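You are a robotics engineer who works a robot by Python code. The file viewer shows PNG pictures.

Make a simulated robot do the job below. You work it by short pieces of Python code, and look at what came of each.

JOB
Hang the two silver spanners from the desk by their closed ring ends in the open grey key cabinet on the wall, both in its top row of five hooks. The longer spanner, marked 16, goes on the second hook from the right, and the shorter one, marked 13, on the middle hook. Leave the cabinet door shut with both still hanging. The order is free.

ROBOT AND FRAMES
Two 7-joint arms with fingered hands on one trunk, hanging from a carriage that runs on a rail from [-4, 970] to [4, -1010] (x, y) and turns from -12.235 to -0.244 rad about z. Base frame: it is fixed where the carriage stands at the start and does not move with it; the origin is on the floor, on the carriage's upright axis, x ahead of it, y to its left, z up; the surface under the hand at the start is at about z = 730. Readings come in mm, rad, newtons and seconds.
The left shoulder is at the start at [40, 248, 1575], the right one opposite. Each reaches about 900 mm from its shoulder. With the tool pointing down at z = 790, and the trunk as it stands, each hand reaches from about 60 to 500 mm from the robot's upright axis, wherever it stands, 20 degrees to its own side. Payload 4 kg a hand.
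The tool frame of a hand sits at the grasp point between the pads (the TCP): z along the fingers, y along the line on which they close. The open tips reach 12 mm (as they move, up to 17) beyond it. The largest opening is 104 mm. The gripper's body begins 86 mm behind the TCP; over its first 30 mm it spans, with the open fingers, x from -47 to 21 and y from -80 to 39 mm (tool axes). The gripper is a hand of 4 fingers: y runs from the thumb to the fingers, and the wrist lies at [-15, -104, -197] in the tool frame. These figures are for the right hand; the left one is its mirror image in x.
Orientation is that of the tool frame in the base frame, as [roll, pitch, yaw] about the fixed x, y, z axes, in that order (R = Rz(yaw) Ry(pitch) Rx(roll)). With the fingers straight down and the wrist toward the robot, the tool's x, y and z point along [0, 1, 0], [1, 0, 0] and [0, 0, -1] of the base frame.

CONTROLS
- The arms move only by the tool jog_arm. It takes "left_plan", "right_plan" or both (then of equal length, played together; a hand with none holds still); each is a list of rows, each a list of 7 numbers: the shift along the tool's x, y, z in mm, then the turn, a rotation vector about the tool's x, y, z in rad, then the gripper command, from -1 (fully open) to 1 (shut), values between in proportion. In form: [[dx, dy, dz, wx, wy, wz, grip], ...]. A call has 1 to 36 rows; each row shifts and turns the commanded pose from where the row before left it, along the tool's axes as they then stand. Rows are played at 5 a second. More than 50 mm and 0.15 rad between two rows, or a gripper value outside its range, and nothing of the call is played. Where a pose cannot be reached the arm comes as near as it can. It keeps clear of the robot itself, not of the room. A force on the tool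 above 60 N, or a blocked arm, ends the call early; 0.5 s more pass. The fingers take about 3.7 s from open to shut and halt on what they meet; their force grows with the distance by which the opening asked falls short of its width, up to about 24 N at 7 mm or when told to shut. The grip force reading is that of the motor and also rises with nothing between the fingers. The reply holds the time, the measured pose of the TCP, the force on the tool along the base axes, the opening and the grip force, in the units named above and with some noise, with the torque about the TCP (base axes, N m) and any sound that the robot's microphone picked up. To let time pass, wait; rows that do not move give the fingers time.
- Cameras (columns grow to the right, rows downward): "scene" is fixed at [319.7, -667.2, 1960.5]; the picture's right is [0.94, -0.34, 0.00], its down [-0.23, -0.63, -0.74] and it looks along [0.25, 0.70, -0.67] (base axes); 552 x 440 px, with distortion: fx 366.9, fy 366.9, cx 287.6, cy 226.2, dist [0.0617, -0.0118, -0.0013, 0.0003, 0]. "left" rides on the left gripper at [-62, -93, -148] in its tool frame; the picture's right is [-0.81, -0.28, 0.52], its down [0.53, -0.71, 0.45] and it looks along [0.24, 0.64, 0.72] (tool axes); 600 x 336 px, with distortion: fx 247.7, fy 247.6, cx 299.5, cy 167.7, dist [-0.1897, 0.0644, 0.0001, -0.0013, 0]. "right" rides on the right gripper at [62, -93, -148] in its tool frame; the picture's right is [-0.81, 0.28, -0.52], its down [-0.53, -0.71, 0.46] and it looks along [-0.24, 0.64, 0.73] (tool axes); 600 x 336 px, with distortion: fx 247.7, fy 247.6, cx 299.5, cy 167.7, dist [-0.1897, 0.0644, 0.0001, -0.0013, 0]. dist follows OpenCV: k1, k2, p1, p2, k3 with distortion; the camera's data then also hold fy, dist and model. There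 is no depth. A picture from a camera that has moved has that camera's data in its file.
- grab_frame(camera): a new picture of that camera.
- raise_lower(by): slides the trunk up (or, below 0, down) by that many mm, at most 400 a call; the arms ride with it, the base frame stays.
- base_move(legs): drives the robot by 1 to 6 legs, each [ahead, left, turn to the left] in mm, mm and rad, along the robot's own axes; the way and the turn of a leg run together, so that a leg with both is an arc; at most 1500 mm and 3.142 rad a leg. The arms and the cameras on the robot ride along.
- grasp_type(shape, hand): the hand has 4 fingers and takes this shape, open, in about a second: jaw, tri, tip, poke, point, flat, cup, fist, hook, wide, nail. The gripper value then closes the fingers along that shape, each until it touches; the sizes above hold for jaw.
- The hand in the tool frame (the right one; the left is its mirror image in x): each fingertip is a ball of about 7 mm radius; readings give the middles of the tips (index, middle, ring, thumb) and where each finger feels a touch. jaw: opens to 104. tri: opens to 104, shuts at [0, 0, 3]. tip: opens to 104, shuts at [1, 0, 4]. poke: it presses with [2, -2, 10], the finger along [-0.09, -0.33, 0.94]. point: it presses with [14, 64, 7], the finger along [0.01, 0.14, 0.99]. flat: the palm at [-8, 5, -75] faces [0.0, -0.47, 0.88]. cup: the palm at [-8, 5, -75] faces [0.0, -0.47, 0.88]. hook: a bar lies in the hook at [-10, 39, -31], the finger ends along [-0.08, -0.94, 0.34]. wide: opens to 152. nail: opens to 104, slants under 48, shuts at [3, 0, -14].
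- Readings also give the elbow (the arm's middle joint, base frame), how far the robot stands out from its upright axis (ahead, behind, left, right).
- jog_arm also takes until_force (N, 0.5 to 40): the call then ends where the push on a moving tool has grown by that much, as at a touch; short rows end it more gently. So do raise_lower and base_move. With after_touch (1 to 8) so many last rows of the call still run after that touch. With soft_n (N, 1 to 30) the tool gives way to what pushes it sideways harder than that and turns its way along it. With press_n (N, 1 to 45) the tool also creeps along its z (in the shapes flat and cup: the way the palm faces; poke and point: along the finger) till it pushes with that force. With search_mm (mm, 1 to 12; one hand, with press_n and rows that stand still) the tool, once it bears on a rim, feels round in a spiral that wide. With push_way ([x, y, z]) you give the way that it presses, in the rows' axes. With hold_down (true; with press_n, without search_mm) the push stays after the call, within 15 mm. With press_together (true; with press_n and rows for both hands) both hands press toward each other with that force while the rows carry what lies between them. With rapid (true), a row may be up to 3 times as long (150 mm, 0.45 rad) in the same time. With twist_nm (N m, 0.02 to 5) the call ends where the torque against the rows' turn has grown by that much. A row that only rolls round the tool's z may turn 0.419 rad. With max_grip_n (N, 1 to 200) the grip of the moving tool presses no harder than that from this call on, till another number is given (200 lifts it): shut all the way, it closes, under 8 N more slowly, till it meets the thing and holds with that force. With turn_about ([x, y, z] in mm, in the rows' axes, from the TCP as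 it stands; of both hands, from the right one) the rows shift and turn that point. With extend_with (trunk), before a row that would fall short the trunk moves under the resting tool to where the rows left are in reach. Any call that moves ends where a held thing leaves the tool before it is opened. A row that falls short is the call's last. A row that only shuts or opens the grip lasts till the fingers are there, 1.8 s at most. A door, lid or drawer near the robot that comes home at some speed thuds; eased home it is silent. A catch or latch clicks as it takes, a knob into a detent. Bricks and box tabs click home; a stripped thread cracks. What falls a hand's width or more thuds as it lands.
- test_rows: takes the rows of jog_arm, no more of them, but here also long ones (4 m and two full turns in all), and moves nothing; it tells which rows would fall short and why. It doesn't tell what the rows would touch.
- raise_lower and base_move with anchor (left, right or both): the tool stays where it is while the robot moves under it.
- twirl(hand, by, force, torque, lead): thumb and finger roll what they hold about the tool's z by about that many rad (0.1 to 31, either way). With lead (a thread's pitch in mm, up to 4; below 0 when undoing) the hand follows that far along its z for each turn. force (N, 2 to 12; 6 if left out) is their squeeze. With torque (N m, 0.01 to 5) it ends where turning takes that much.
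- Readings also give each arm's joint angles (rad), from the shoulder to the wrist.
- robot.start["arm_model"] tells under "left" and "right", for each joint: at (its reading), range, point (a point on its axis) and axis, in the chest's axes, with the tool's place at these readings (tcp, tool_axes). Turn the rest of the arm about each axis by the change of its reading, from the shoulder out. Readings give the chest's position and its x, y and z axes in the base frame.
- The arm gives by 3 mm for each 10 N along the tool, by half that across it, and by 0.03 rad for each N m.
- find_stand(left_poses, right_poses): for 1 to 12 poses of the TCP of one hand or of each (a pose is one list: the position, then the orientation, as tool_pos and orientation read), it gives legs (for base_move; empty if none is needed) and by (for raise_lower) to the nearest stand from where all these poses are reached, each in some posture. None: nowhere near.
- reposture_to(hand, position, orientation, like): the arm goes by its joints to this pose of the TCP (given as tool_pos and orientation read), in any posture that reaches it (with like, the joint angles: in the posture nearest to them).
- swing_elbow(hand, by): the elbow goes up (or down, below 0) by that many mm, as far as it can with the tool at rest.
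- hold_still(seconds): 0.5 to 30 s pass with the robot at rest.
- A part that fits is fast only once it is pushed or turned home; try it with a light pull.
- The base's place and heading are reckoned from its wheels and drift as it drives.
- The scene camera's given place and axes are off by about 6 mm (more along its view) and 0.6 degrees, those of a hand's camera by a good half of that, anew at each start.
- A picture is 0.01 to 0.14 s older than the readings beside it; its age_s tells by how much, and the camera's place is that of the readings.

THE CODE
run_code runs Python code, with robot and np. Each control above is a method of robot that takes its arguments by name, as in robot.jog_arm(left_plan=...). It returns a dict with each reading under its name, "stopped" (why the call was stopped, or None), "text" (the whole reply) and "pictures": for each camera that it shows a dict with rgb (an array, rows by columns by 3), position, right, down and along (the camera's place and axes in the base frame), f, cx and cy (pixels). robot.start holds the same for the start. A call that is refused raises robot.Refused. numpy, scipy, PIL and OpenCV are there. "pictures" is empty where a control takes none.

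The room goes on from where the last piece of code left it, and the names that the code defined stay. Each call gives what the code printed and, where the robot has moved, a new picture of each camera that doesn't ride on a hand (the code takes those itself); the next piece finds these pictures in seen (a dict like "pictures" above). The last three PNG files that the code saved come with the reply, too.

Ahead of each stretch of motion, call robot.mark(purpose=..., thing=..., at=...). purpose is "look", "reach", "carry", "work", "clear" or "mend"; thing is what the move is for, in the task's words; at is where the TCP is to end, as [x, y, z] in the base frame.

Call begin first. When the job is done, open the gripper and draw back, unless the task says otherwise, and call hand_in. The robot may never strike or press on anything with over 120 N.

Request:
begin()

```text
The code runs in /workdir/runs/start0.
clock: 0.0
left_tool_pos: [488.4, 208.0, 1658.7]
left_orientation: [3.14, 0.001, 1.572]
left_contact_force: [0.4, 0.0, -0.4]
left_ft_torque: [0.02, 0.01, 0.02]
left_width: 103.6
left_grasp_force: 0.1
left_shape: jaw
left_fingertips: [[-6.1, 57.5, 3.5], [11.1, 59.0, 3.3], [27.5, 59.7, 0.1], [-0.1, -59.5, 2.4]]
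left_joint angles: [1.913, 0.899, -1.161, 1.899, 1.443, -1.789, 0.949]
left_elbow: [247.5, 484.8, 1663.7]
right_tool_pos: [430.9, -159.1, 1730.1]
right_orientation: [3.14, 0.0, 1.57]
right_contact_force: [0.7, 0.5, 0.6]
right_ft_torque: [0.02, -0.02, -0.02]
right_width: 103.6
right_grasp_force: 0.1
right_shape: jaw
right_fingertips: [[6.4, 58.4, 2.9], [-11.2, 59.8, 4.4], [-28.6, 58.9, 0.2], [0.3, -59.0, 2.2]]
right_joint angles: [2.129, 0.759, -1.175, 1.84, -1.543, 1.911, -2.068]
right_elbow: [251.6, -447.9, 1720.4]
trunk travel left (down, up): [-697.0, 66.0]
robot x, y, heading: [1.0, 1.0, -0.004]
stands out: [564.0, 94.0, 562.0, 528.0]
chest position: [0.1, -0.5, 1575.1]
chest axes: [[1.0, 0.0, 0.0], [0.0, 1.0, 0.0], [0.0, 0.0, 1.0]]
at 0 s; pictures: scene
```

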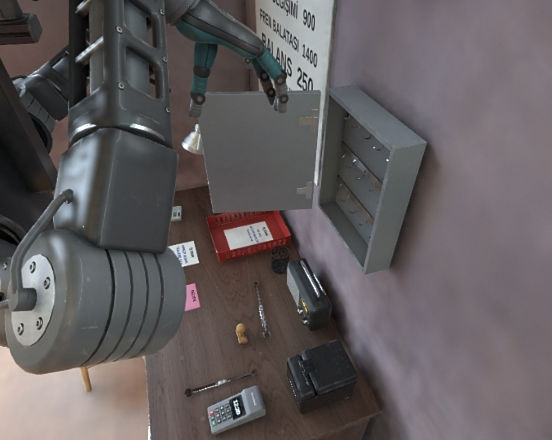

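```python
import cv2, json
from PIL import Image
print(robot.start.keys())
print(robot.start['arm_model'])
P={}
for c in ['scene','left','right']:
    r=robot.grab_frame(camera=c)
    p=r['pictures'][c]; P[c]=p
    print(c,{k:v for k,v in p.items() if k!='rgb'})
    im=Image.fromarray(p['rgb']); im=im.resize((im.width*2,im.height*2),Image.LANCZOS); im.save(f'{c}0.png')
```

```text
dict_keys(['stopped', 'text', 'clock', 'left_tool_pos', 'left_orientation', 'left_contact_force', 'left_ft_torque', 'left_width', 'left_grasp_force', 'left_shape', 'left_fingertips', 'left_joint angles', 'left_elbow', 'right_tool_pos', 'right_orientation', 'right_contact_force', 'right_ft_torque', 'right_width', 'right_grasp_force', 'right_shape', 'right_fingertips', 'right_joint angles', 'right_elbow', 'trunk travel left (down, up)', 'robot x, y, heading', 'stands out', 'chest position', 'chest axes', 'pictures', 'arm_model'])
{'left': {'at': [1.91218, 0.89815, -1.16134, 1.89874, 1.44426, -1.78844, 0.94981], 'range': [[-1.15192, 2.96706], [-0.40143, 2.56563], [-2.56563, 2.56563], [0.03491, 2.51327], [-2.86234, 2.86234], [-2.00713, 2.00713], [-3.00197, 3.00197]], 'point': [[40.0, 176.5, 0.0], [40.0, 248.3, 0.0], [97.2, 324.4, 20.3], [247.2, 484.5, 86.6], [306.2, 412.4, 156.8], [383.9, 222.8, 280.0], [417.0, 222.8, 236.0]], 'axis': [[0.0, -1.0, 0.0], [-0.3348, 0.0, 0.9423], [-0.5872, -0.7821, -0.2086], [0.6005, -0.248, -0.7602], [-0.3248, 0.7931, -0.5153], [-0.6491, -0.5832, -0.4885], [-0.6015, 0.0004, 0.7988]], 'slides': [False, False, False, False, False, False, False], 'tcp': [488.3, 207.7, 82.7], 'tool_axes': [[-0.0011, 1.0, -0.0013], [1.0, 0.001, -0.0003], [-0.0003, -0.0013, -1.0]]}, 'right': {'at': [2.13, 0.75852, -1.17391, 1.8394, -1.5427, 1.91183, -2.06752], 'range': [[-1.15192, 2.96706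], [-0.40143, 2.56563], [-2.56563, 2.56563], [0.03491, 2.51327], [-2.86234, 2.86234], [-2.00713, 2.00713], [-3.00197, 3.00197]], 'point': [[40.0, -176.5, 0.0], [40.0, -248.3, 0.0], [99.9, -315.2, 37.5], [249.9, -450.9, 145.4], [288.6, -372.7, 222.8], [326.2, -174.7, 351.4], [359.3, -174.7, 307.5]], 'axis': [[0.0, -1.0, 0.0], [0.5305, 0.0, -0.8477], [0.6153, -0.6878, 0.3851], [-0.7147, -0.2806, 0.6407], [0.1574, 0.828, 0.5382], [-0.7013, 0.4774, -0.5294], [0.6026, 0.0003, -0.7981]], 'slides': [False, False, False, False, False, False, False], 'tcp': [430.8, -159.6, 154.3], 'tool_axes': [[0.0005, 1.0, 0.0007], [1.0, -0.0005, 0.0009], [0.0009, 0.0007, -1.0]]}}
scene {'position': array([ 319.7, -667.2, 1960.5]), 'right': array([ 0.9412, -0.3377,  0.    ]), 'down': array([-0.2255, -0.6284, -0.7445]), 'along': array([ 0.2515,  0.7008, -0.6676]), 'f': 366.9, 'cx': 287.6, 'cy': 226.2, 'fy': 366.9, 'dist': array([ 0.0617, -0.0118, -0.0013,  0.0003,  0.    ]), 'model': 'radial', 'age_s': 0.027}
left {'position': array([ 395.8,  144.6, 1805.6]), 'right': array([-0.2747, -0.8117, -0.5155]), 'down': array([-0.714 ,  0.5312, -0.4561]), 'along': array([ 0.6441,  0.2427, -0.7254]), 'f': 247.7, 'cx': 299.5, 'cy': 167.7, 'fy': 247.6, 'dist': array([-1.897e-01,  6.440e-02,  1.000e-04, -1.300e-03,  0.000e+00]), 'model': 'radial', 'age_s': 0.029}
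right {'position': array([ 338.3,  -98.4, 1879.6]), 'right': array([ 0.2731, -0.8108,  0.5177]), 'down': array([-0.7131, -0.5319, -0.4567]), 'along': array([ 0.6456, -0.2444, -0.7235]), 'f': 247.7, 'cx': 299.5, 'cy': 167.7, 'fy': 247.6, 'dist': array([-1.897e-01,  6.440e-02,  1.000e-04, -1.300e-03,  0.000e+00]), 'model': 'radial', 'age_s': 0.051}
at 0 s; pictures: scene0.png, left0.png, right0.png
```

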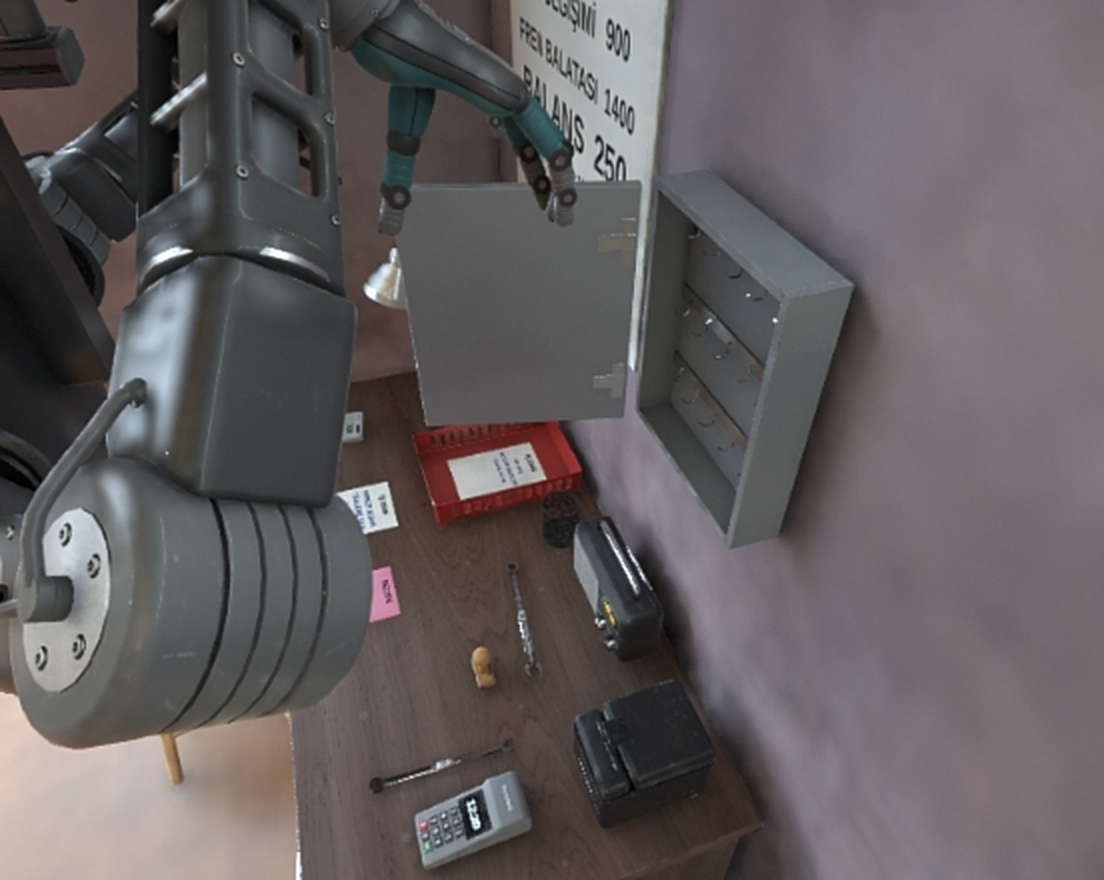

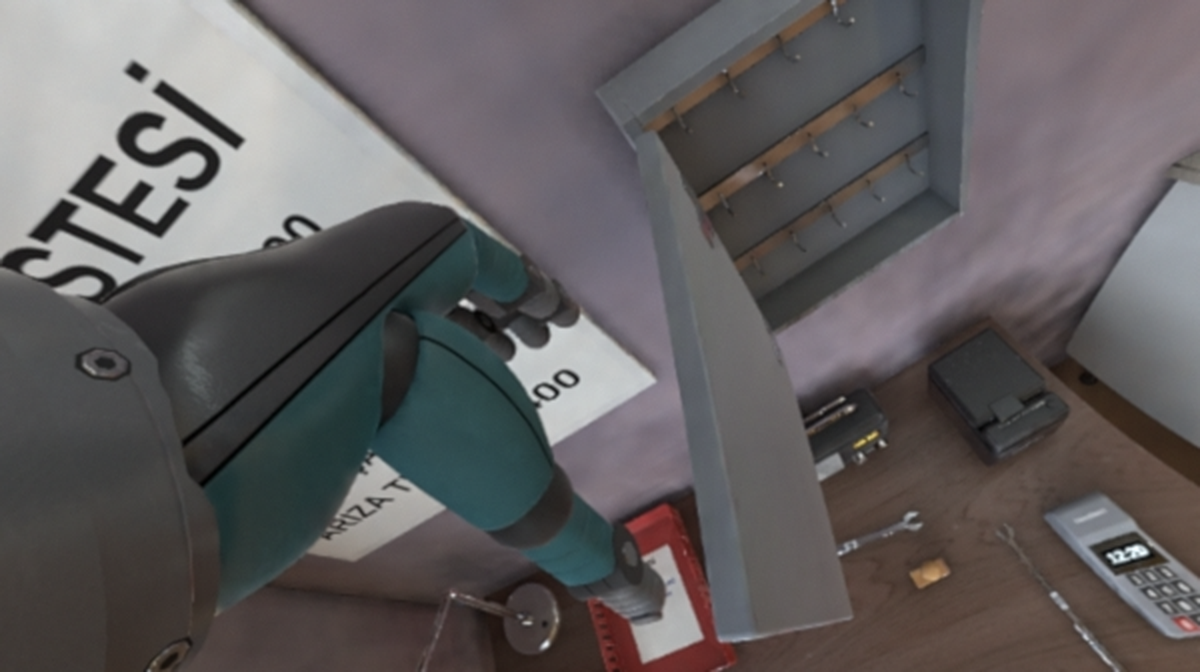

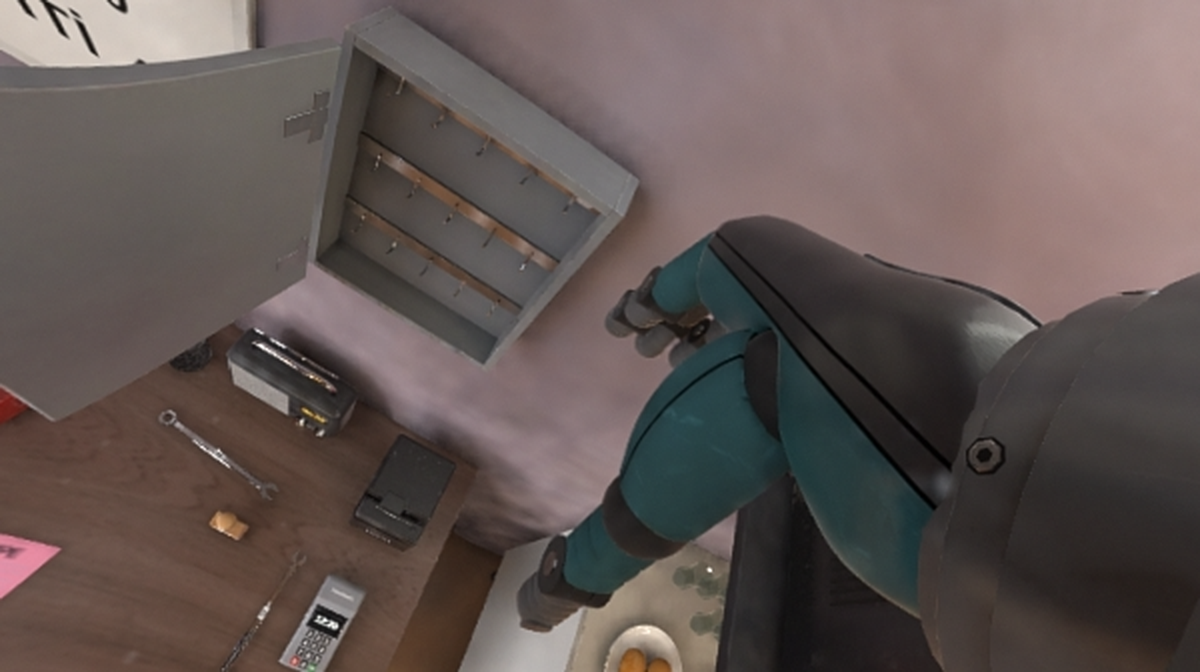

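```python
from scipy.spatial.transform import Rotation as Rot
from scipy.optimize import least_squares
np.set_printoptions(precision=3,suppress=True,linewidth=150)
def Kd(p): return np.array([[p['f'],0,p['cx']],[0,p.get('fy',p['f']),p['cy']],[0,0,1.]]), np.array(p.get('dist',np.zeros(5)),float)
def Rc(p): return np.array([p['right'],p['down'],p['along']],float)
def ray(p,uv):
    K,d=Kd(p)
    x=cv2.undistortPointsIter(np.array([[uv]],float),K,d,None,None,(cv2.TERM_CRITERIA_COUNT|cv2.TERM_CRITERIA_EPS,200,1e-10))[0,0]
    v=Rc(p).T@np.array([x[0],x[1],1.]); return np.array(p['position'],float), v/np.linalg.norm(v)
def proj(p,X):
    K,d=Kd(p); X=np.atleast_2d(np.array(X,float))
    Xc=(X-np.array(p['position']))@Rc(p).T
    return cv2.projectPoints(Xc,np.zeros(3),np.zeros(3),K,d)[0][:,0]
def onplane(p,uv,ax=2,val=730):
    o,v=ray(p,uv); return o+v*(val-o[ax])/v[ax]
def tri(obs):
    A=np.zeros((3,3));b=np.zeros(3)
    for p,uv in obs:
        o,v=ray(p,uv); M=np.eye(3)-np.outer(v,v);A+=M;b+=M@o
    X=np.linalg.solve(A,b)
    return X,[np.round(proj(p,X)[0]-uv,1).tolist() for p,uv in obs]
def crop(p,box,s,name,pts=None,grid=10,gamma=1.0):
    x0,y0,x1,y1=box
    rgb=p['rgb'] if isinstance(p,dict) else p
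    a=np.clip(rgb[y0:y1,x0:x1].astype(np.float32),0,255)
    a=(255*(a/255)**gamma)
    a=cv2.resize(a,None,fx=s,fy=s,interpolation=cv2.INTER_CUBIC)
    a=np.ascontiguousarray(np.clip(a,0,255).astype(np.uint8))
    if grid:
        for x in range((x0//grid+1)*grid,x1,grid):
            X=int((x-x0+.5)*s); cv2.line(a,(X,0),(X,8),(255,255,0),1); cv2.putText(a,str(x),(X-12,20),0,0.38,(255,255,0),1)
        for y in range((y0//grid+1)*grid,y1,grid):
            Y=int((y-y0+.5)*s); cv2.line(a,(0,Y),(8,Y),(255,255,0),1); cv2.putText(a,str(y),(10,Y+4),0,0.38,(255,255,0),1)
        for x in range((x0//grid+1)*grid,x1,grid):
            for y in range((y0//grid+1)*grid,y1,grid):
                cv2.circle(a,(int((x-x0+.5)*s),int((y-y0+.5)*s)),1,(255,255,0),-1)
    if pts is not None:
        for u,v in pts:
            if abs(u)<5000 and abs(v)<5000: cv2.circle(a,(int(round((u-x0+.5)*s-.5)),int(round((v-y0+.5)*s-.5))),2,(0,255,0),-1)
    Image.fromarray(a).save(name)
def grab(c,n=6):
    L=[robot.grab_frame(camera=c)['pictures'][c] for _ in range(n)]
    p=dict(L[-1]); p['rgb']=np.mean([l['rgb'].astype(np.float32) for l in L],0)
    for k in ['position','right','down','along']: p[k]=np.mean([l[k] for l in L],0)
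    return p
P0={c:grab(c) for c in ['scene','left','right']}
crop(P0['scene'],(300,75,440,285),6,'a.png',gamma=0.75)
crop(P0['left'],(290,0,500,175),6,'b.png',gamma=0.75)
crop(P0['right'],(135,0,330,190),6,'c.png',gamma=0.75)
```

```text
at 0 s; pictures: a.png, b.png, c.png
```

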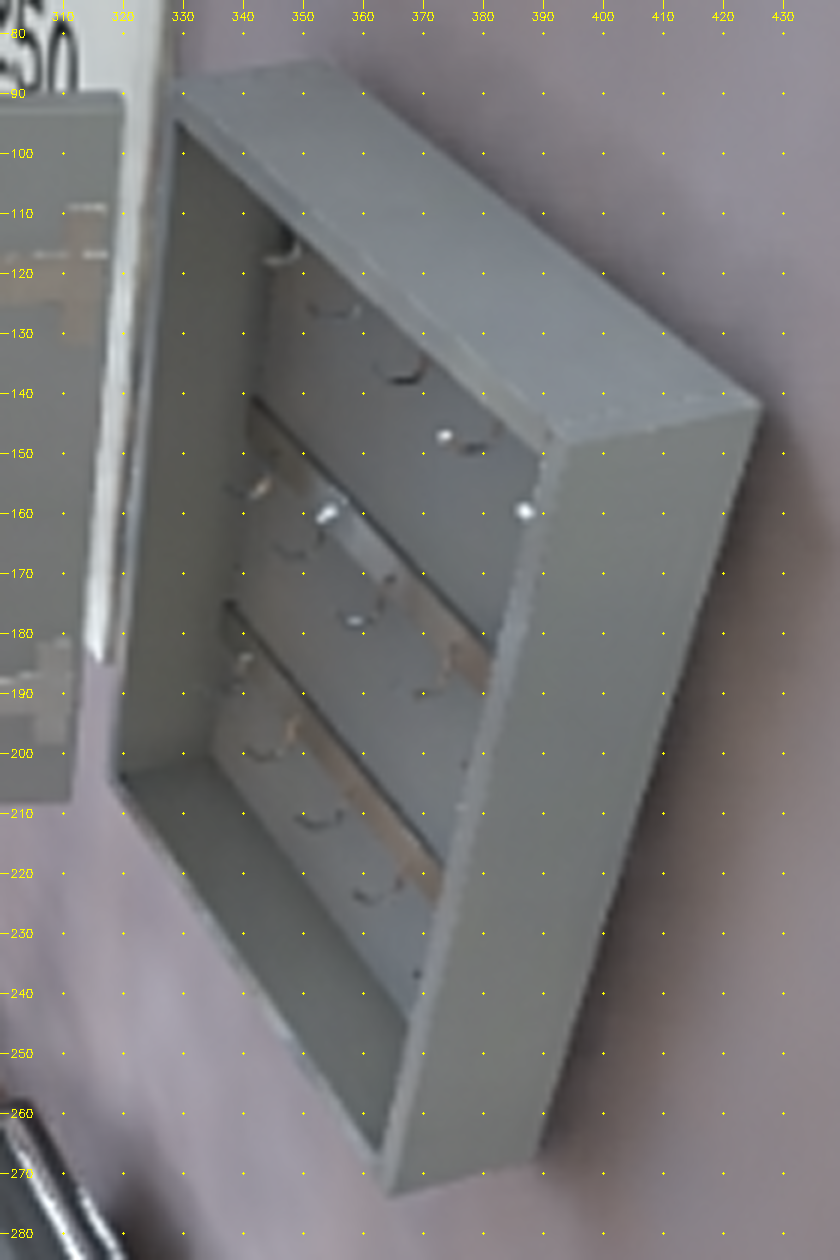

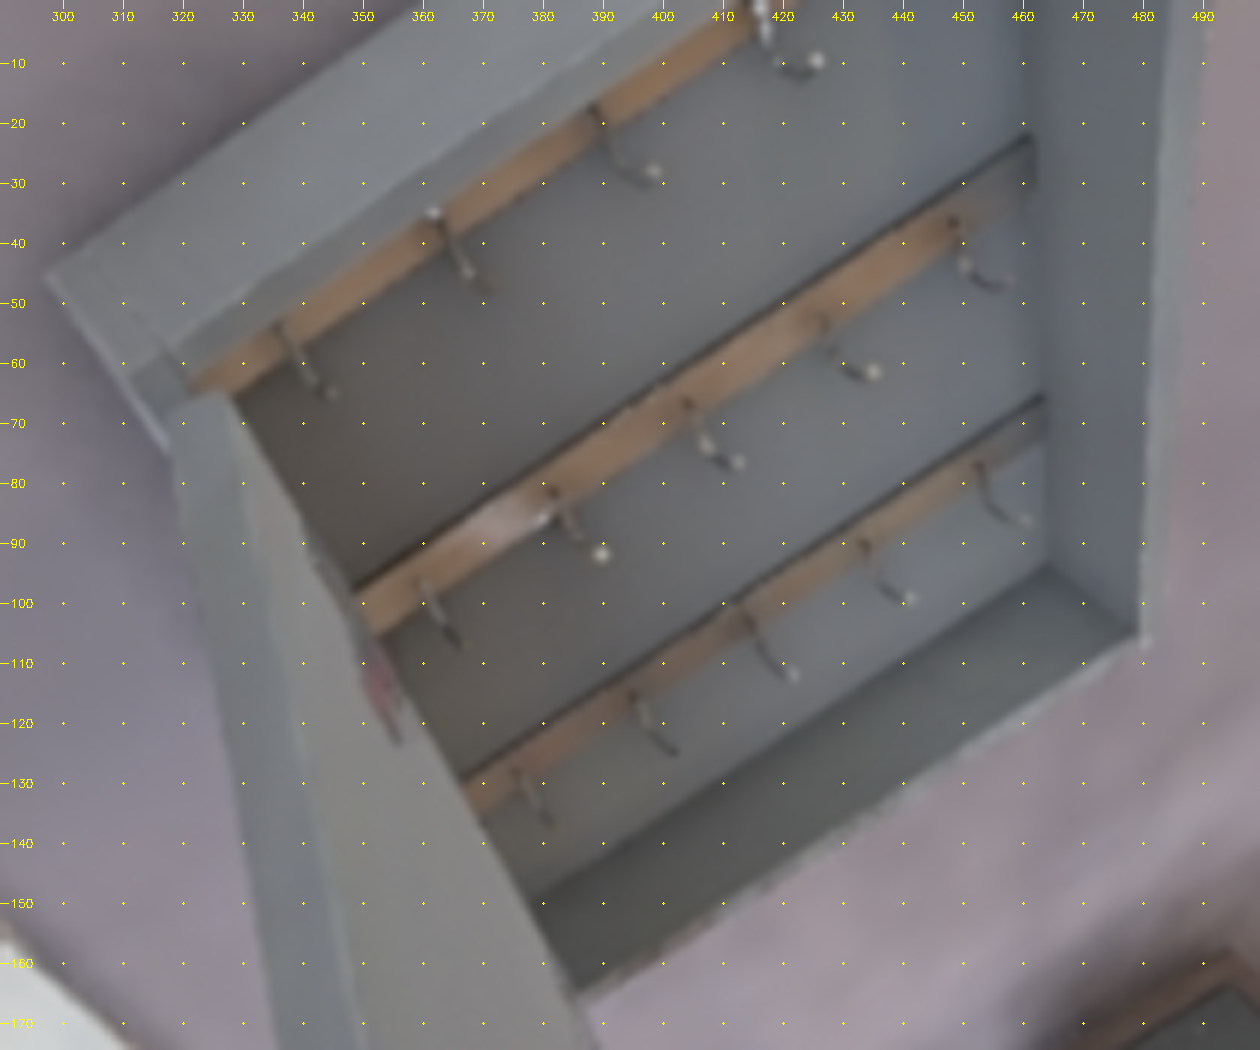

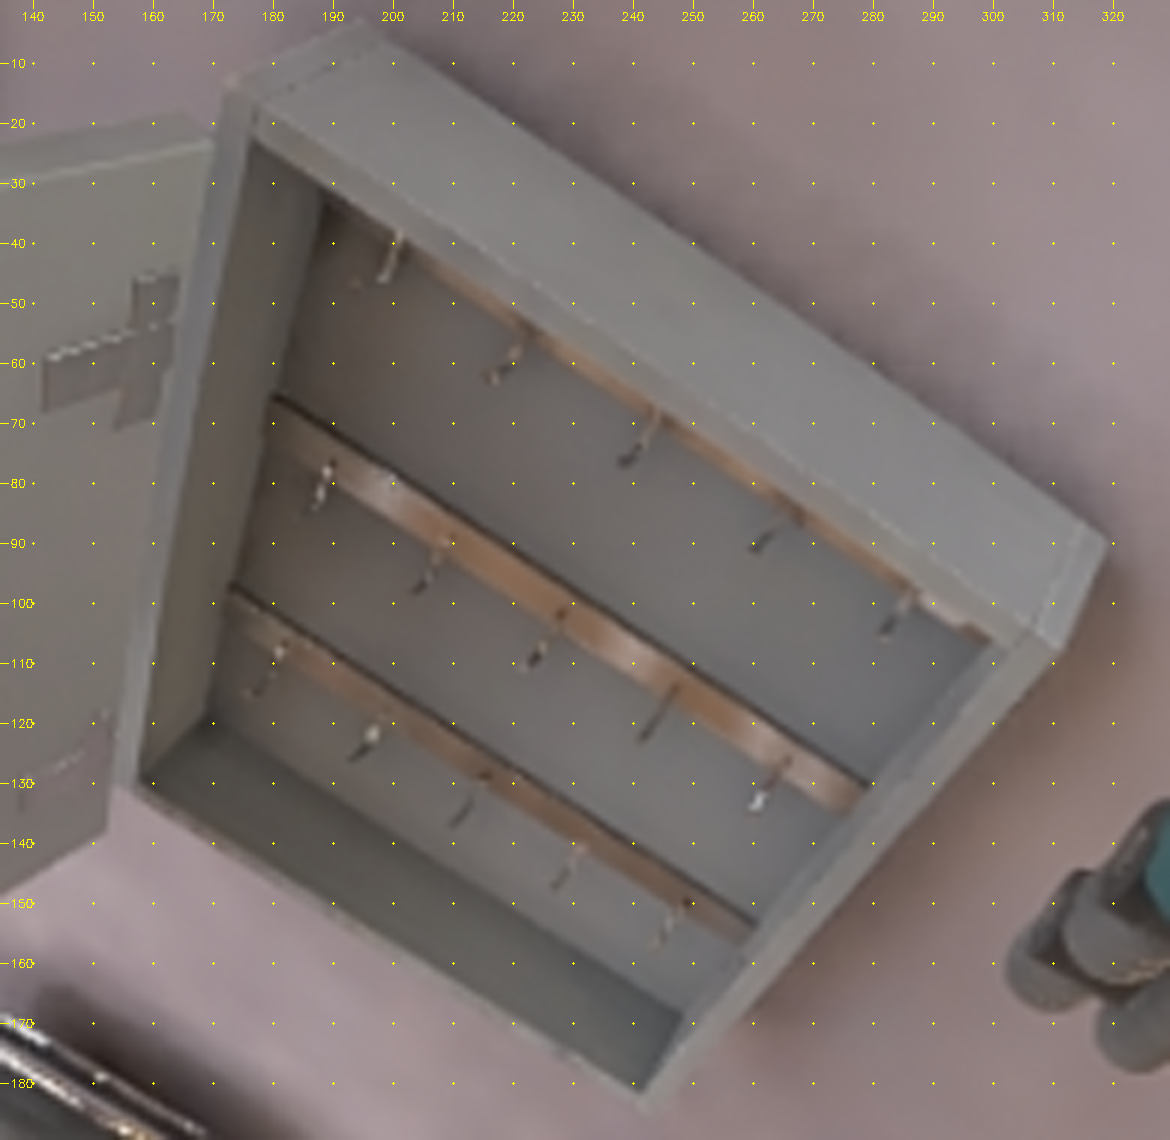

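```python
S,Lc,Rr=P0['scene'],P0['left'],P0['right']
feat={
'TLf':[(S,(328,88.5)),(Lc,(311,62)),(Rr,(172.5,13))],
'TLb':[(S,(354,84.2)),(Lc,(297,45)),(Rr,(194.5,2.5))],
'TRf':[(S,(394.5,148.5)),(Rr,(311.3,107.5))],
'TRb':[(S,(426.7,141.5)),(Rr,(319.2,89.8))],
'BRf':[(S,(364.5,274)),(Lc,(481.5,106.7)),(Rr,(242.5,184.5))],
'BLf':[(S,(317.5,205)),(Rr,(154,130))],
'BRin_back':[(Lc,(464,93.5))],
'h1':[(S,(343.8,117.5)),(Lc,(345,65)),(Rr,(193.7,46.5))],
'h2':[(S,(351,125.5)),(Lc,(371,47.5)),(Rr,(216,62))],
'h3':[(S,(362,135.5)),(Lc,(398.5,28)),(Rr,(238,76))],
'h4':[(S,(373.6,147)),(Lc,(425.7,9.6)),(Rr,(260,90.5))],
'h5':[(S,(387,159.6)),(Rr,(281.5,104.5))],
'm2':[(S,(345.3,165.5)),(Lc,(389.8,91.8)),(Rr,(203.5,98))],
'm3':[(S,(356,177)),(Lc,(412.7,76.5)),(Rr,(222.3,110.5))],
'm4':[(S,(368,189.7)),(Lc,(435,61.3)),(Rr,(241.3,123))],
'doorTin_h':[(S,(320.3,92.5)),(Lc,(327,65)),(Rr,(170,23))],
'doorBin_h':[(S,(311.7,208)),(Rr,(152.3,138))],
'doorBin_f':[(S,(213,212.5)),(Lc,(425.5,309)),(Rr,(26.5,209.5))],
'doorTin_f':[(S,(197.5,95)),(Lc,(378,318.5))],
}
for k,v in feat.items():
    if len(v)>1: print(k,*tri(v))
crop(S,(170,260,310,440),7,'a.png',gamma=0.75)
crop(Lc,(410,230,600,336),6,'b.png',gamma=0.75)
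crop(Rr,(60,185,220,336),7,'c.png',gamma=0.75)
```

```text
TLf [ 712.999  131.102 1615.497] [[1.6, -1.5], [3.8, 2.0], [-1.7, -1.8]]
TLb [ 782.132  132.273 1615.985] [[1.3, -1.5], [3.4, 1.9], [-1.2, -1.7]]
TRf [ 709.563 -166.979 1615.142] [[1.0, -1.4], [-0.8, 1.4]]
TRb [ 777.357 -167.11  1615.362] [[0.7, -1.1], [-0.6, 0.9]]
BRf [ 714.326 -161.493 1259.537] [[3.3, -1.8], [2.7, 2.1], [-1.0, 0.0]]
BLf [ 702.472  121.092 1269.327] [[1.2, -1.0], [-0.9, 1.5]]
h1 [ 740.32    87.85  1558.105] [[1.5, -1.7], [2.9, 2.5], [-0.6, -0.9]]
h2 [ 735.029   36.388 1561.162] [[2.2, -1.4], [4.3, 1.9], [-2.0, -2.0]]
h3 [ 735.076  -16.094 1562.615] [[2.1, -1.7], [3.8, 2.4], [-1.3, -1.4]]
h4 [ 735.514  -67.983 1562.429] [[2.4, -2.2], [3.7, 2.6], [-1.2, -0.9]]
h5 [ 732.928 -121.902 1561.385] [[1.2, -1.6], [-0.9, 1.6]]
m2 [ 734.046   34.442 1454.505] [[2.7, -1.5], [3.7, 1.8], [-2.1, -1.1]]
m3 [ 736.403  -17.525 1452.494] [[2.4, -1.6], [3.2, 2.1], [-1.2, -0.8]]
m4 [ 739.876  -70.172 1449.805] [[2.2, -1.7], [2.8, 2.5], [-0.5, -0.7]]
doorTin_h [ 686.669  116.568 1614.199] [[1.6, -1.1], [3.5, 1.5], [-2.0, -1.6]]
doorBin_h [ 677.149  107.74  1274.045] [[1.0, -0.8], [-0.8, 1.3]]
doorBin_f [ 402.951  191.542 1264.655] [[3.0, 0.0], [2.8, 2.7], [-4.3, -0.2]]
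doorTin_f [ 407.48   194.579 1613.445] [[-0.1, -0.0], [-0.1, -0.4]]
at 0 s; pictures: a.png, b.png, c.png
```

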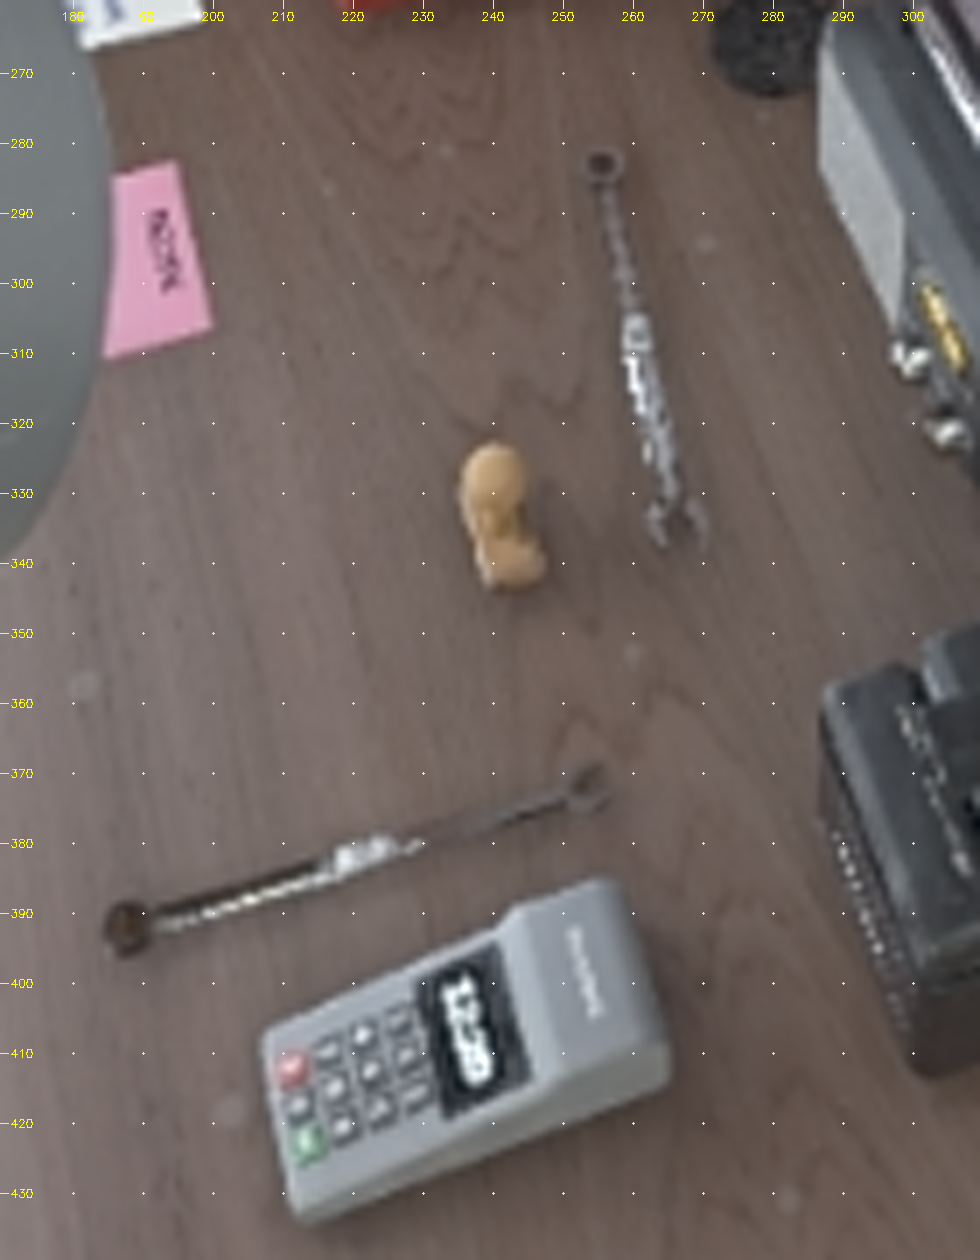

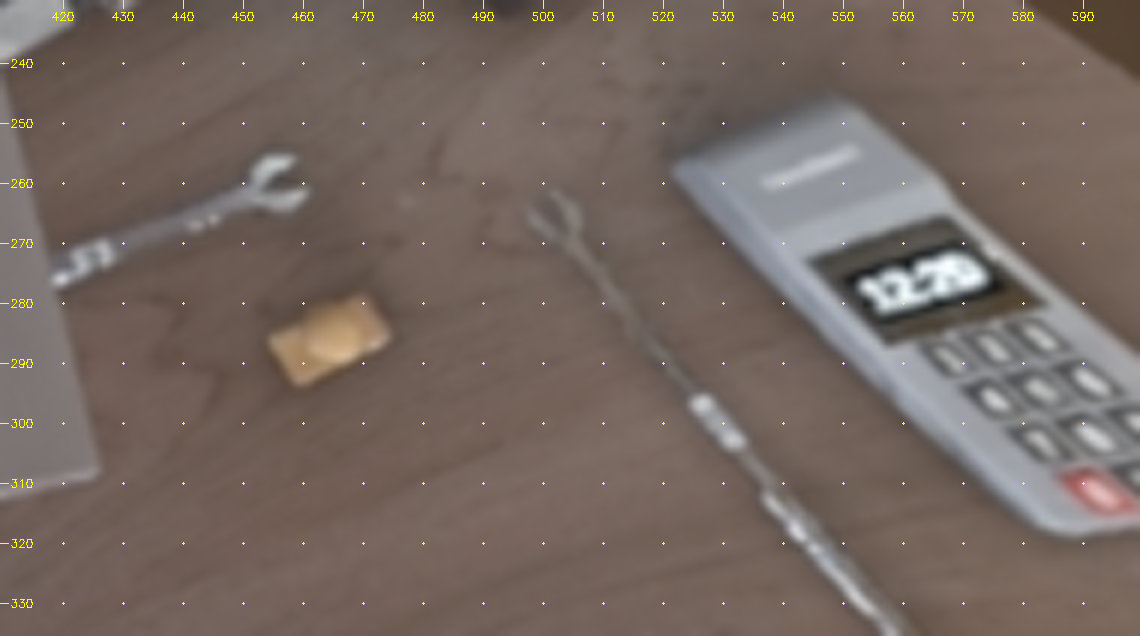

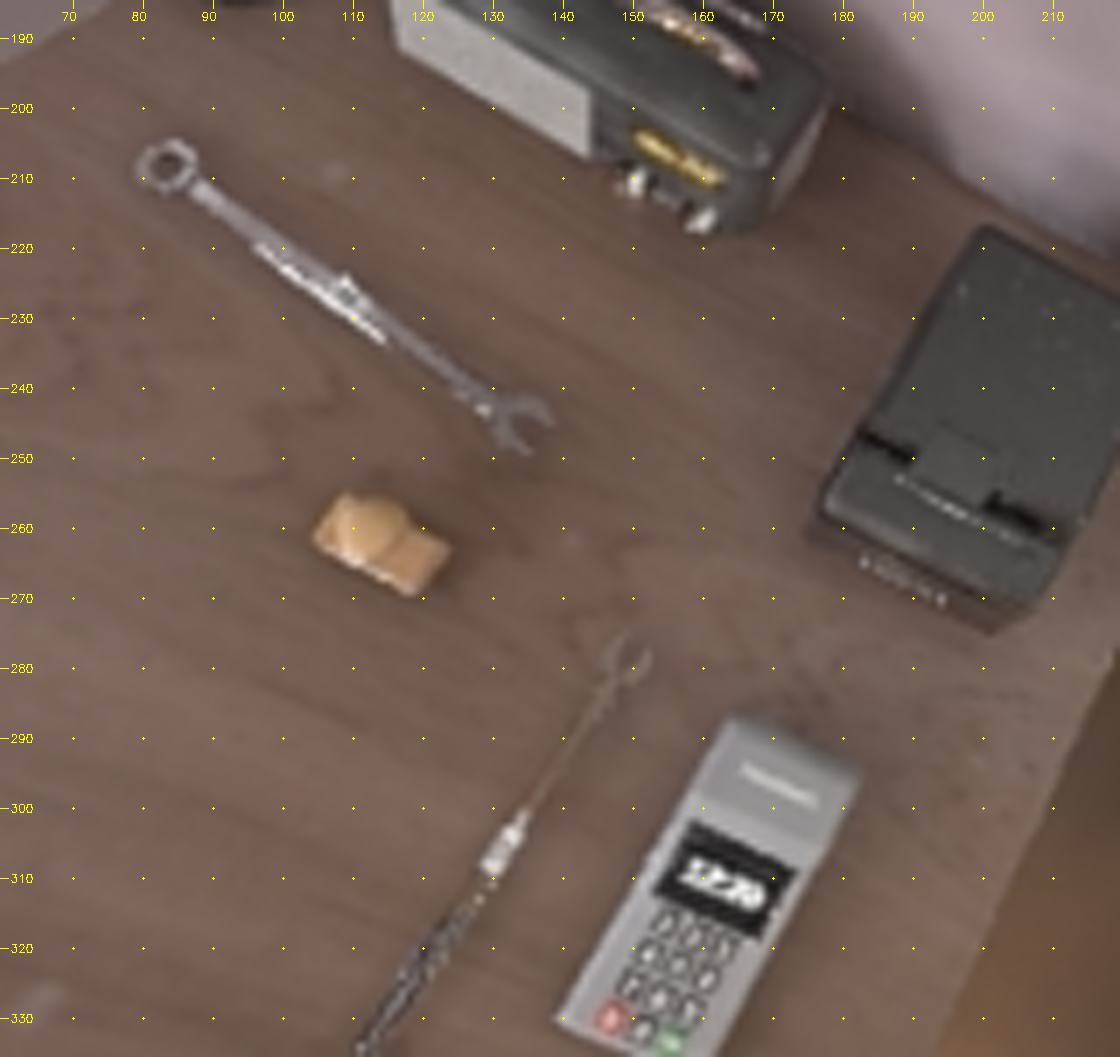

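```python
feat.update({
'A_ring':[(S,(255.5,283)),(Rr,(83.3,208.3))],
'A_open':[(S,(266,332.5)),(Lc,(454.3,260)),(Rr,(133.5,244.7))],
'B_open':[(S,(252.7,372.3)),(Lc,(503,266.8)),(Rr,(148.5,279.5))],
'red':[(S,(211.3,412.3)),(Lc,(592.3,311.5)),(Rr,(146.9,329.9))],
'green':[(S,(213.3,422.8)),(Rr,(155.2,333.5))],
'knob1':[(S,(299.5,310.5)),(Rr,(150.2,210.5))],
'knob2':[(S,(304.7,321.3)),(Rr,(159.7,215.8))],
'stamp':[(S,(240,327.5)),(Lc,(465.2,285.3)),(Rr,(112.5,259.7))],
'spot1':[(S,(260,352.5)),(Lc,(477,263)),(Rr,(141,261.5))],
'spot2':[(S,(270.3,294.3)),(Rr,(107.5,209))],
})
def adj(p,d):
    q=dict(p); q['position']=np.array(p['position'])+d[:3]; R=Rot.from_rotvec(d[3:]).as_matrix()
    for k in ['right','down','along']: q[k]=R@np.array(p[k])
    return q
names=[k for k,v in feat.items() if len(v)>1]
cams=[S,Lc,Rr]
X0=np.array([tri(feat[k])[0] for k in names])
def res(x):
    cs=[adj(c,x[6*i:6*i+6]) for i,c in enumerate(cams)]
    X=x[18:].reshape(-1,3); r=[]
    D=dict(zip(names,X))
    for k,Xk in D.items():
        for p,uv in feat[k]:
            i=[j for j in range(3) if cams[j] is p][0]
            r+=list((proj(cs[i],Xk)[0]-uv)/0.6)
    for i,s in enumerate([1,.55,.55]):
        r+=list(x[6*i:6*i+3]/(5*s))+list(x[6*i+3:6*i+6]/(0.009*s))
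    for k in ['spot1','spot2']: r.append((D[k][2]-730)/3)
    for k in ['A_ring','A_open','B_open']: r.append((D[k][2]-734)/3)
    for a,b in [('TLf','TRf'),('TLb','TRb'),('TLf','TLb'),('h1','h5'),('doorTin_h','doorTin_f')]: r.append((D[a][2]-D[b][2])/1)
    for a,b in [('TRf','BRf'),('TLf','BLf'),('doorTin_f','doorBin_f'),('h3','m3'),('h4','m4')]: r+=list((D[a][:2]-D[b][:2])/1)
    return np.array(r)
sol=least_squares(res,np.r_[np.zeros(18),X0.ravel()],loss='soft_l1')
print(sol.x[:18].reshape(3,6),sol.cost)
W=dict(zip(names,sol.x[18:].reshape(-1,3)))
for k in W: print(k,W[k])
Sa,La,Ra=[adj(c,sol.x[6*i:6*i+6]) for i,c in enumerate(cams)]
for n,uv in [('Aring',(255.5,283)),('Aend',(267,338)),('Bring',(187.7,392.3)),('Bend',(256.5,371.3))]: print(n,onplane(Sa,uv,2,734))
for n,uv,z in [('term',(206.5,407.5),755),('term',(212,433),755),('term',(256,385),775),('term',(265,409),775),('deskedge',(146,360),730),('deskedge',(149,438),730),('deskcorner',(382,412),730),('radio',(311,330),730),('radio',(287,285),730),('printer',(302,413),730),('printer',(287,379),730)]: print(n,onplane(Sa,uv,2,z))
```

```text
[[ 0.064 -6.811  3.498 -0.008 -0.012  0.001]
 [-0.105 -0.107 -4.348  0.002  0.008 -0.002]
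 [ 0.085  1.514  0.64   0.001  0.002  0.002]] 25.532894323953983
TLf [ 718.898  133.391 1610.151]
TLb [ 789.08   134.669 1610.457]
TRf [ 721.089 -165.196 1609.921]
TRb [ 790.161 -166.004 1610.633]
BRf [ 721.362 -164.245 1247.018]
BLf [ 719.026  133.192 1247.586]
h1 [ 745.477   89.122 1553.14 ]
h2 [ 741.94    37.892 1554.578]
h3 [ 742.192  -15.924 1556.049]
h4 [ 743.161  -68.763 1555.705]
h5 [ 746.026 -119.36  1553.54 ]
m2 [ 741.412   36.108 1445.525]
m3 [ 742.623  -16.632 1444.619]
m4 [ 744.019  -69.609 1443.545]
doorTin_h [ 692.149  118.773 1608.396]
doorBin_h [ 692.316  118.294 1253.449]
doorBin_f [ 405.082  195.442 1251.701]
doorTin_f [ 405.736  195.219 1608.178]
A_ring [544.115 305.514 734.528]
A_open [517.543  62.949 735.303]
B_open [427.08  -64.581 733.675]
red [ 271.838 -154.064  752.196]
green [ 271.76  -186.025  751.98 ]
knob1 [654.502  77.216 794.895]
knob2 [659.202  34.47  782.333]
stamp [425.343  82.309 792.075]
spot1 [473.819  -0.884 729.477]
spot2 [587.455 232.83  730.115]
Aring [544.833 307.601 734.   ]
Aend [513.818  43.032 734.   ]
Bring [210.047 -58.494 734.   ]
Bend [441.943 -66.498 734.   ]
term [ 260.466 -136.169  755.   ]
term [ 263.26  -213.679  755.   ]
term [ 423.83  -130.014  775.   ]
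term [ 429.846 -210.139  775.   ]
deskedge [ 88.94  106.276 730.   ]
deskedge [  83.142 -152.688  730.   ]
deskcorner [ 784.152 -323.336  730.   ]
radio [682.828  22.548 730.   ]
radio [669.161 256.592 730.   ]
printer [ 541.521 -243.143  730.   ]
printer [ 533.008 -124.949  730.   ]
at 0 s; pictures: none, as the robot has not moved
```

```python
crop(S,(335,110,395,230),11,'a.png',gamma=0.7,grid=5)
crop(Lc,(380,0,470,95),13,'b.png',gamma=0.7,grid=5)
print('m4 left');
for uv in [(426.7,52.5),(428,57.5),(430,61),(432.5,62.3),(435,61.3)]: print(onplane(La,uv,1,-69.3))
print('h4 left');
for uv in [(416.3,0.8),(417.2,5.5),(419,10),(422.5,11.8),(425.7,9.6)]: print(onplane(La,uv,1,-69.3))
print('m3 scene')
for uv in [(364.7,171.5),(363.3,173.5),(363,176),(361,178.5),(358.6,178),(356,177)]: print(onplane(Sa,uv,1,-16.3))
print('lamp base',onplane(La,(266,310),2,740), 'tray',onplane(Sa,(220,260),2,740),onplane(Sa,(290,240),2,740),onplane(Sa,(207,217),2,790))
for z in [1000,1100,1200]: print('lamp head',onplane(Sa,(192,140),2,z))
AM=robot.start['arm_model']
def fk(side,q,chest=(0,0,1575),yaw=0):
    m=AM[side]; R=np.eye(3); t=np.zeros(3); pts=[]
    for i in range(7):
        p=np.array(m['point'][i]); a=np.array(m['axis'][i]); a/=np.linalg.norm(a)
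        pts.append(R@p+t)
        Ri=Rot.from_rotvec(a*(q[i]-m['at'][i])).as_matrix()
        t=t+R@(p-Ri@p); R=R@Ri
    tcp=R@np.array(m['tcp'])+t; Rt=R@np.array(m['tool_axes']).T
    C=Rot.from_euler('z',yaw).as_matrix(); c=np.array(chest,float)
    return C@tcp+c, C@Rt, np.array(pts)@C.T+c
for s in ['left','right']:
    t,R,pts=fk(s,robot.start[s+'_joint angles']); print(t,R,pts,np.linalg.norm(pts[3]-pts[1]),np.linalg.norm(pts[5]-pts[3]))
```

```text
m4 left
[ 766.955  -69.3   1454.092]
[ 765.819  -69.3   1441.959]
[ 760.92   -69.3   1435.615]
[ 752.72   -69.3   1437.003]
[ 743.385  -69.3   1445.036]
h4 left
[ 765.608  -69.3   1564.546]
[ 765.887  -69.3   1555.916]
[ 763.312  -69.3   1548.299]
[ 753.974  -69.3   1547.917]
[ 743.666  -69.3   1555.242]
m3 scene
[ 766.229  -16.3   1455.027]
[ 763.261  -16.3   1449.777]
[ 763.739  -16.3   1442.235]
[ 759.25   -16.3   1435.717]
[ 752.01   -16.3   1438.839]
[ 744.009  -16.3   1443.609]
lamp base [667.591 927.969 740.   ] tray [429.653 481.715 740.   ] [771.455 501.008 740.   ] [424.866 734.973 790.   ]
lamp head [ 447.383 1118.365 1000.   ]
lamp head [ 434.145  932.434 1100.   ]
lamp head [ 420.906  746.502 1200.   ]
[ 488.322  208.298 1658.23 ] [[-0.002  1.     0.002]
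 [ 1.     0.002 -0.   ]
 [-0.     0.002 -1.   ]] [[  40.     176.5   1575.   ]
 [  40.     248.3   1575.   ]
 [  97.122  324.452 1595.325]
 [ 246.933  484.693 1661.71 ]
 [ 305.891  412.648 1732.002]
 [ 383.55   223.129 1855.354]
 [ 416.73   223.197 1811.414]] 325.9169207609214 352.95515548854183
[ 431.146 -159.668 1728.556] [[ 0.  1. -0.]
 [ 1. -0.  0.]
 [ 0. -0. -1.]] [[  40.    -176.5   1575.   ]
 [  40.    -248.3   1575.   ]
 [  99.91  -315.234 1612.423]
 [ 249.987 -451.013 1720.117]
 [ 288.844 -372.765 1797.39 ]
 [ 326.734 -174.673 1925.763]
 [ 359.793 -174.692 1881.832]] 325.9538781047318 352.90810513190837
at 0 s; pictures: a.png, b.png
```

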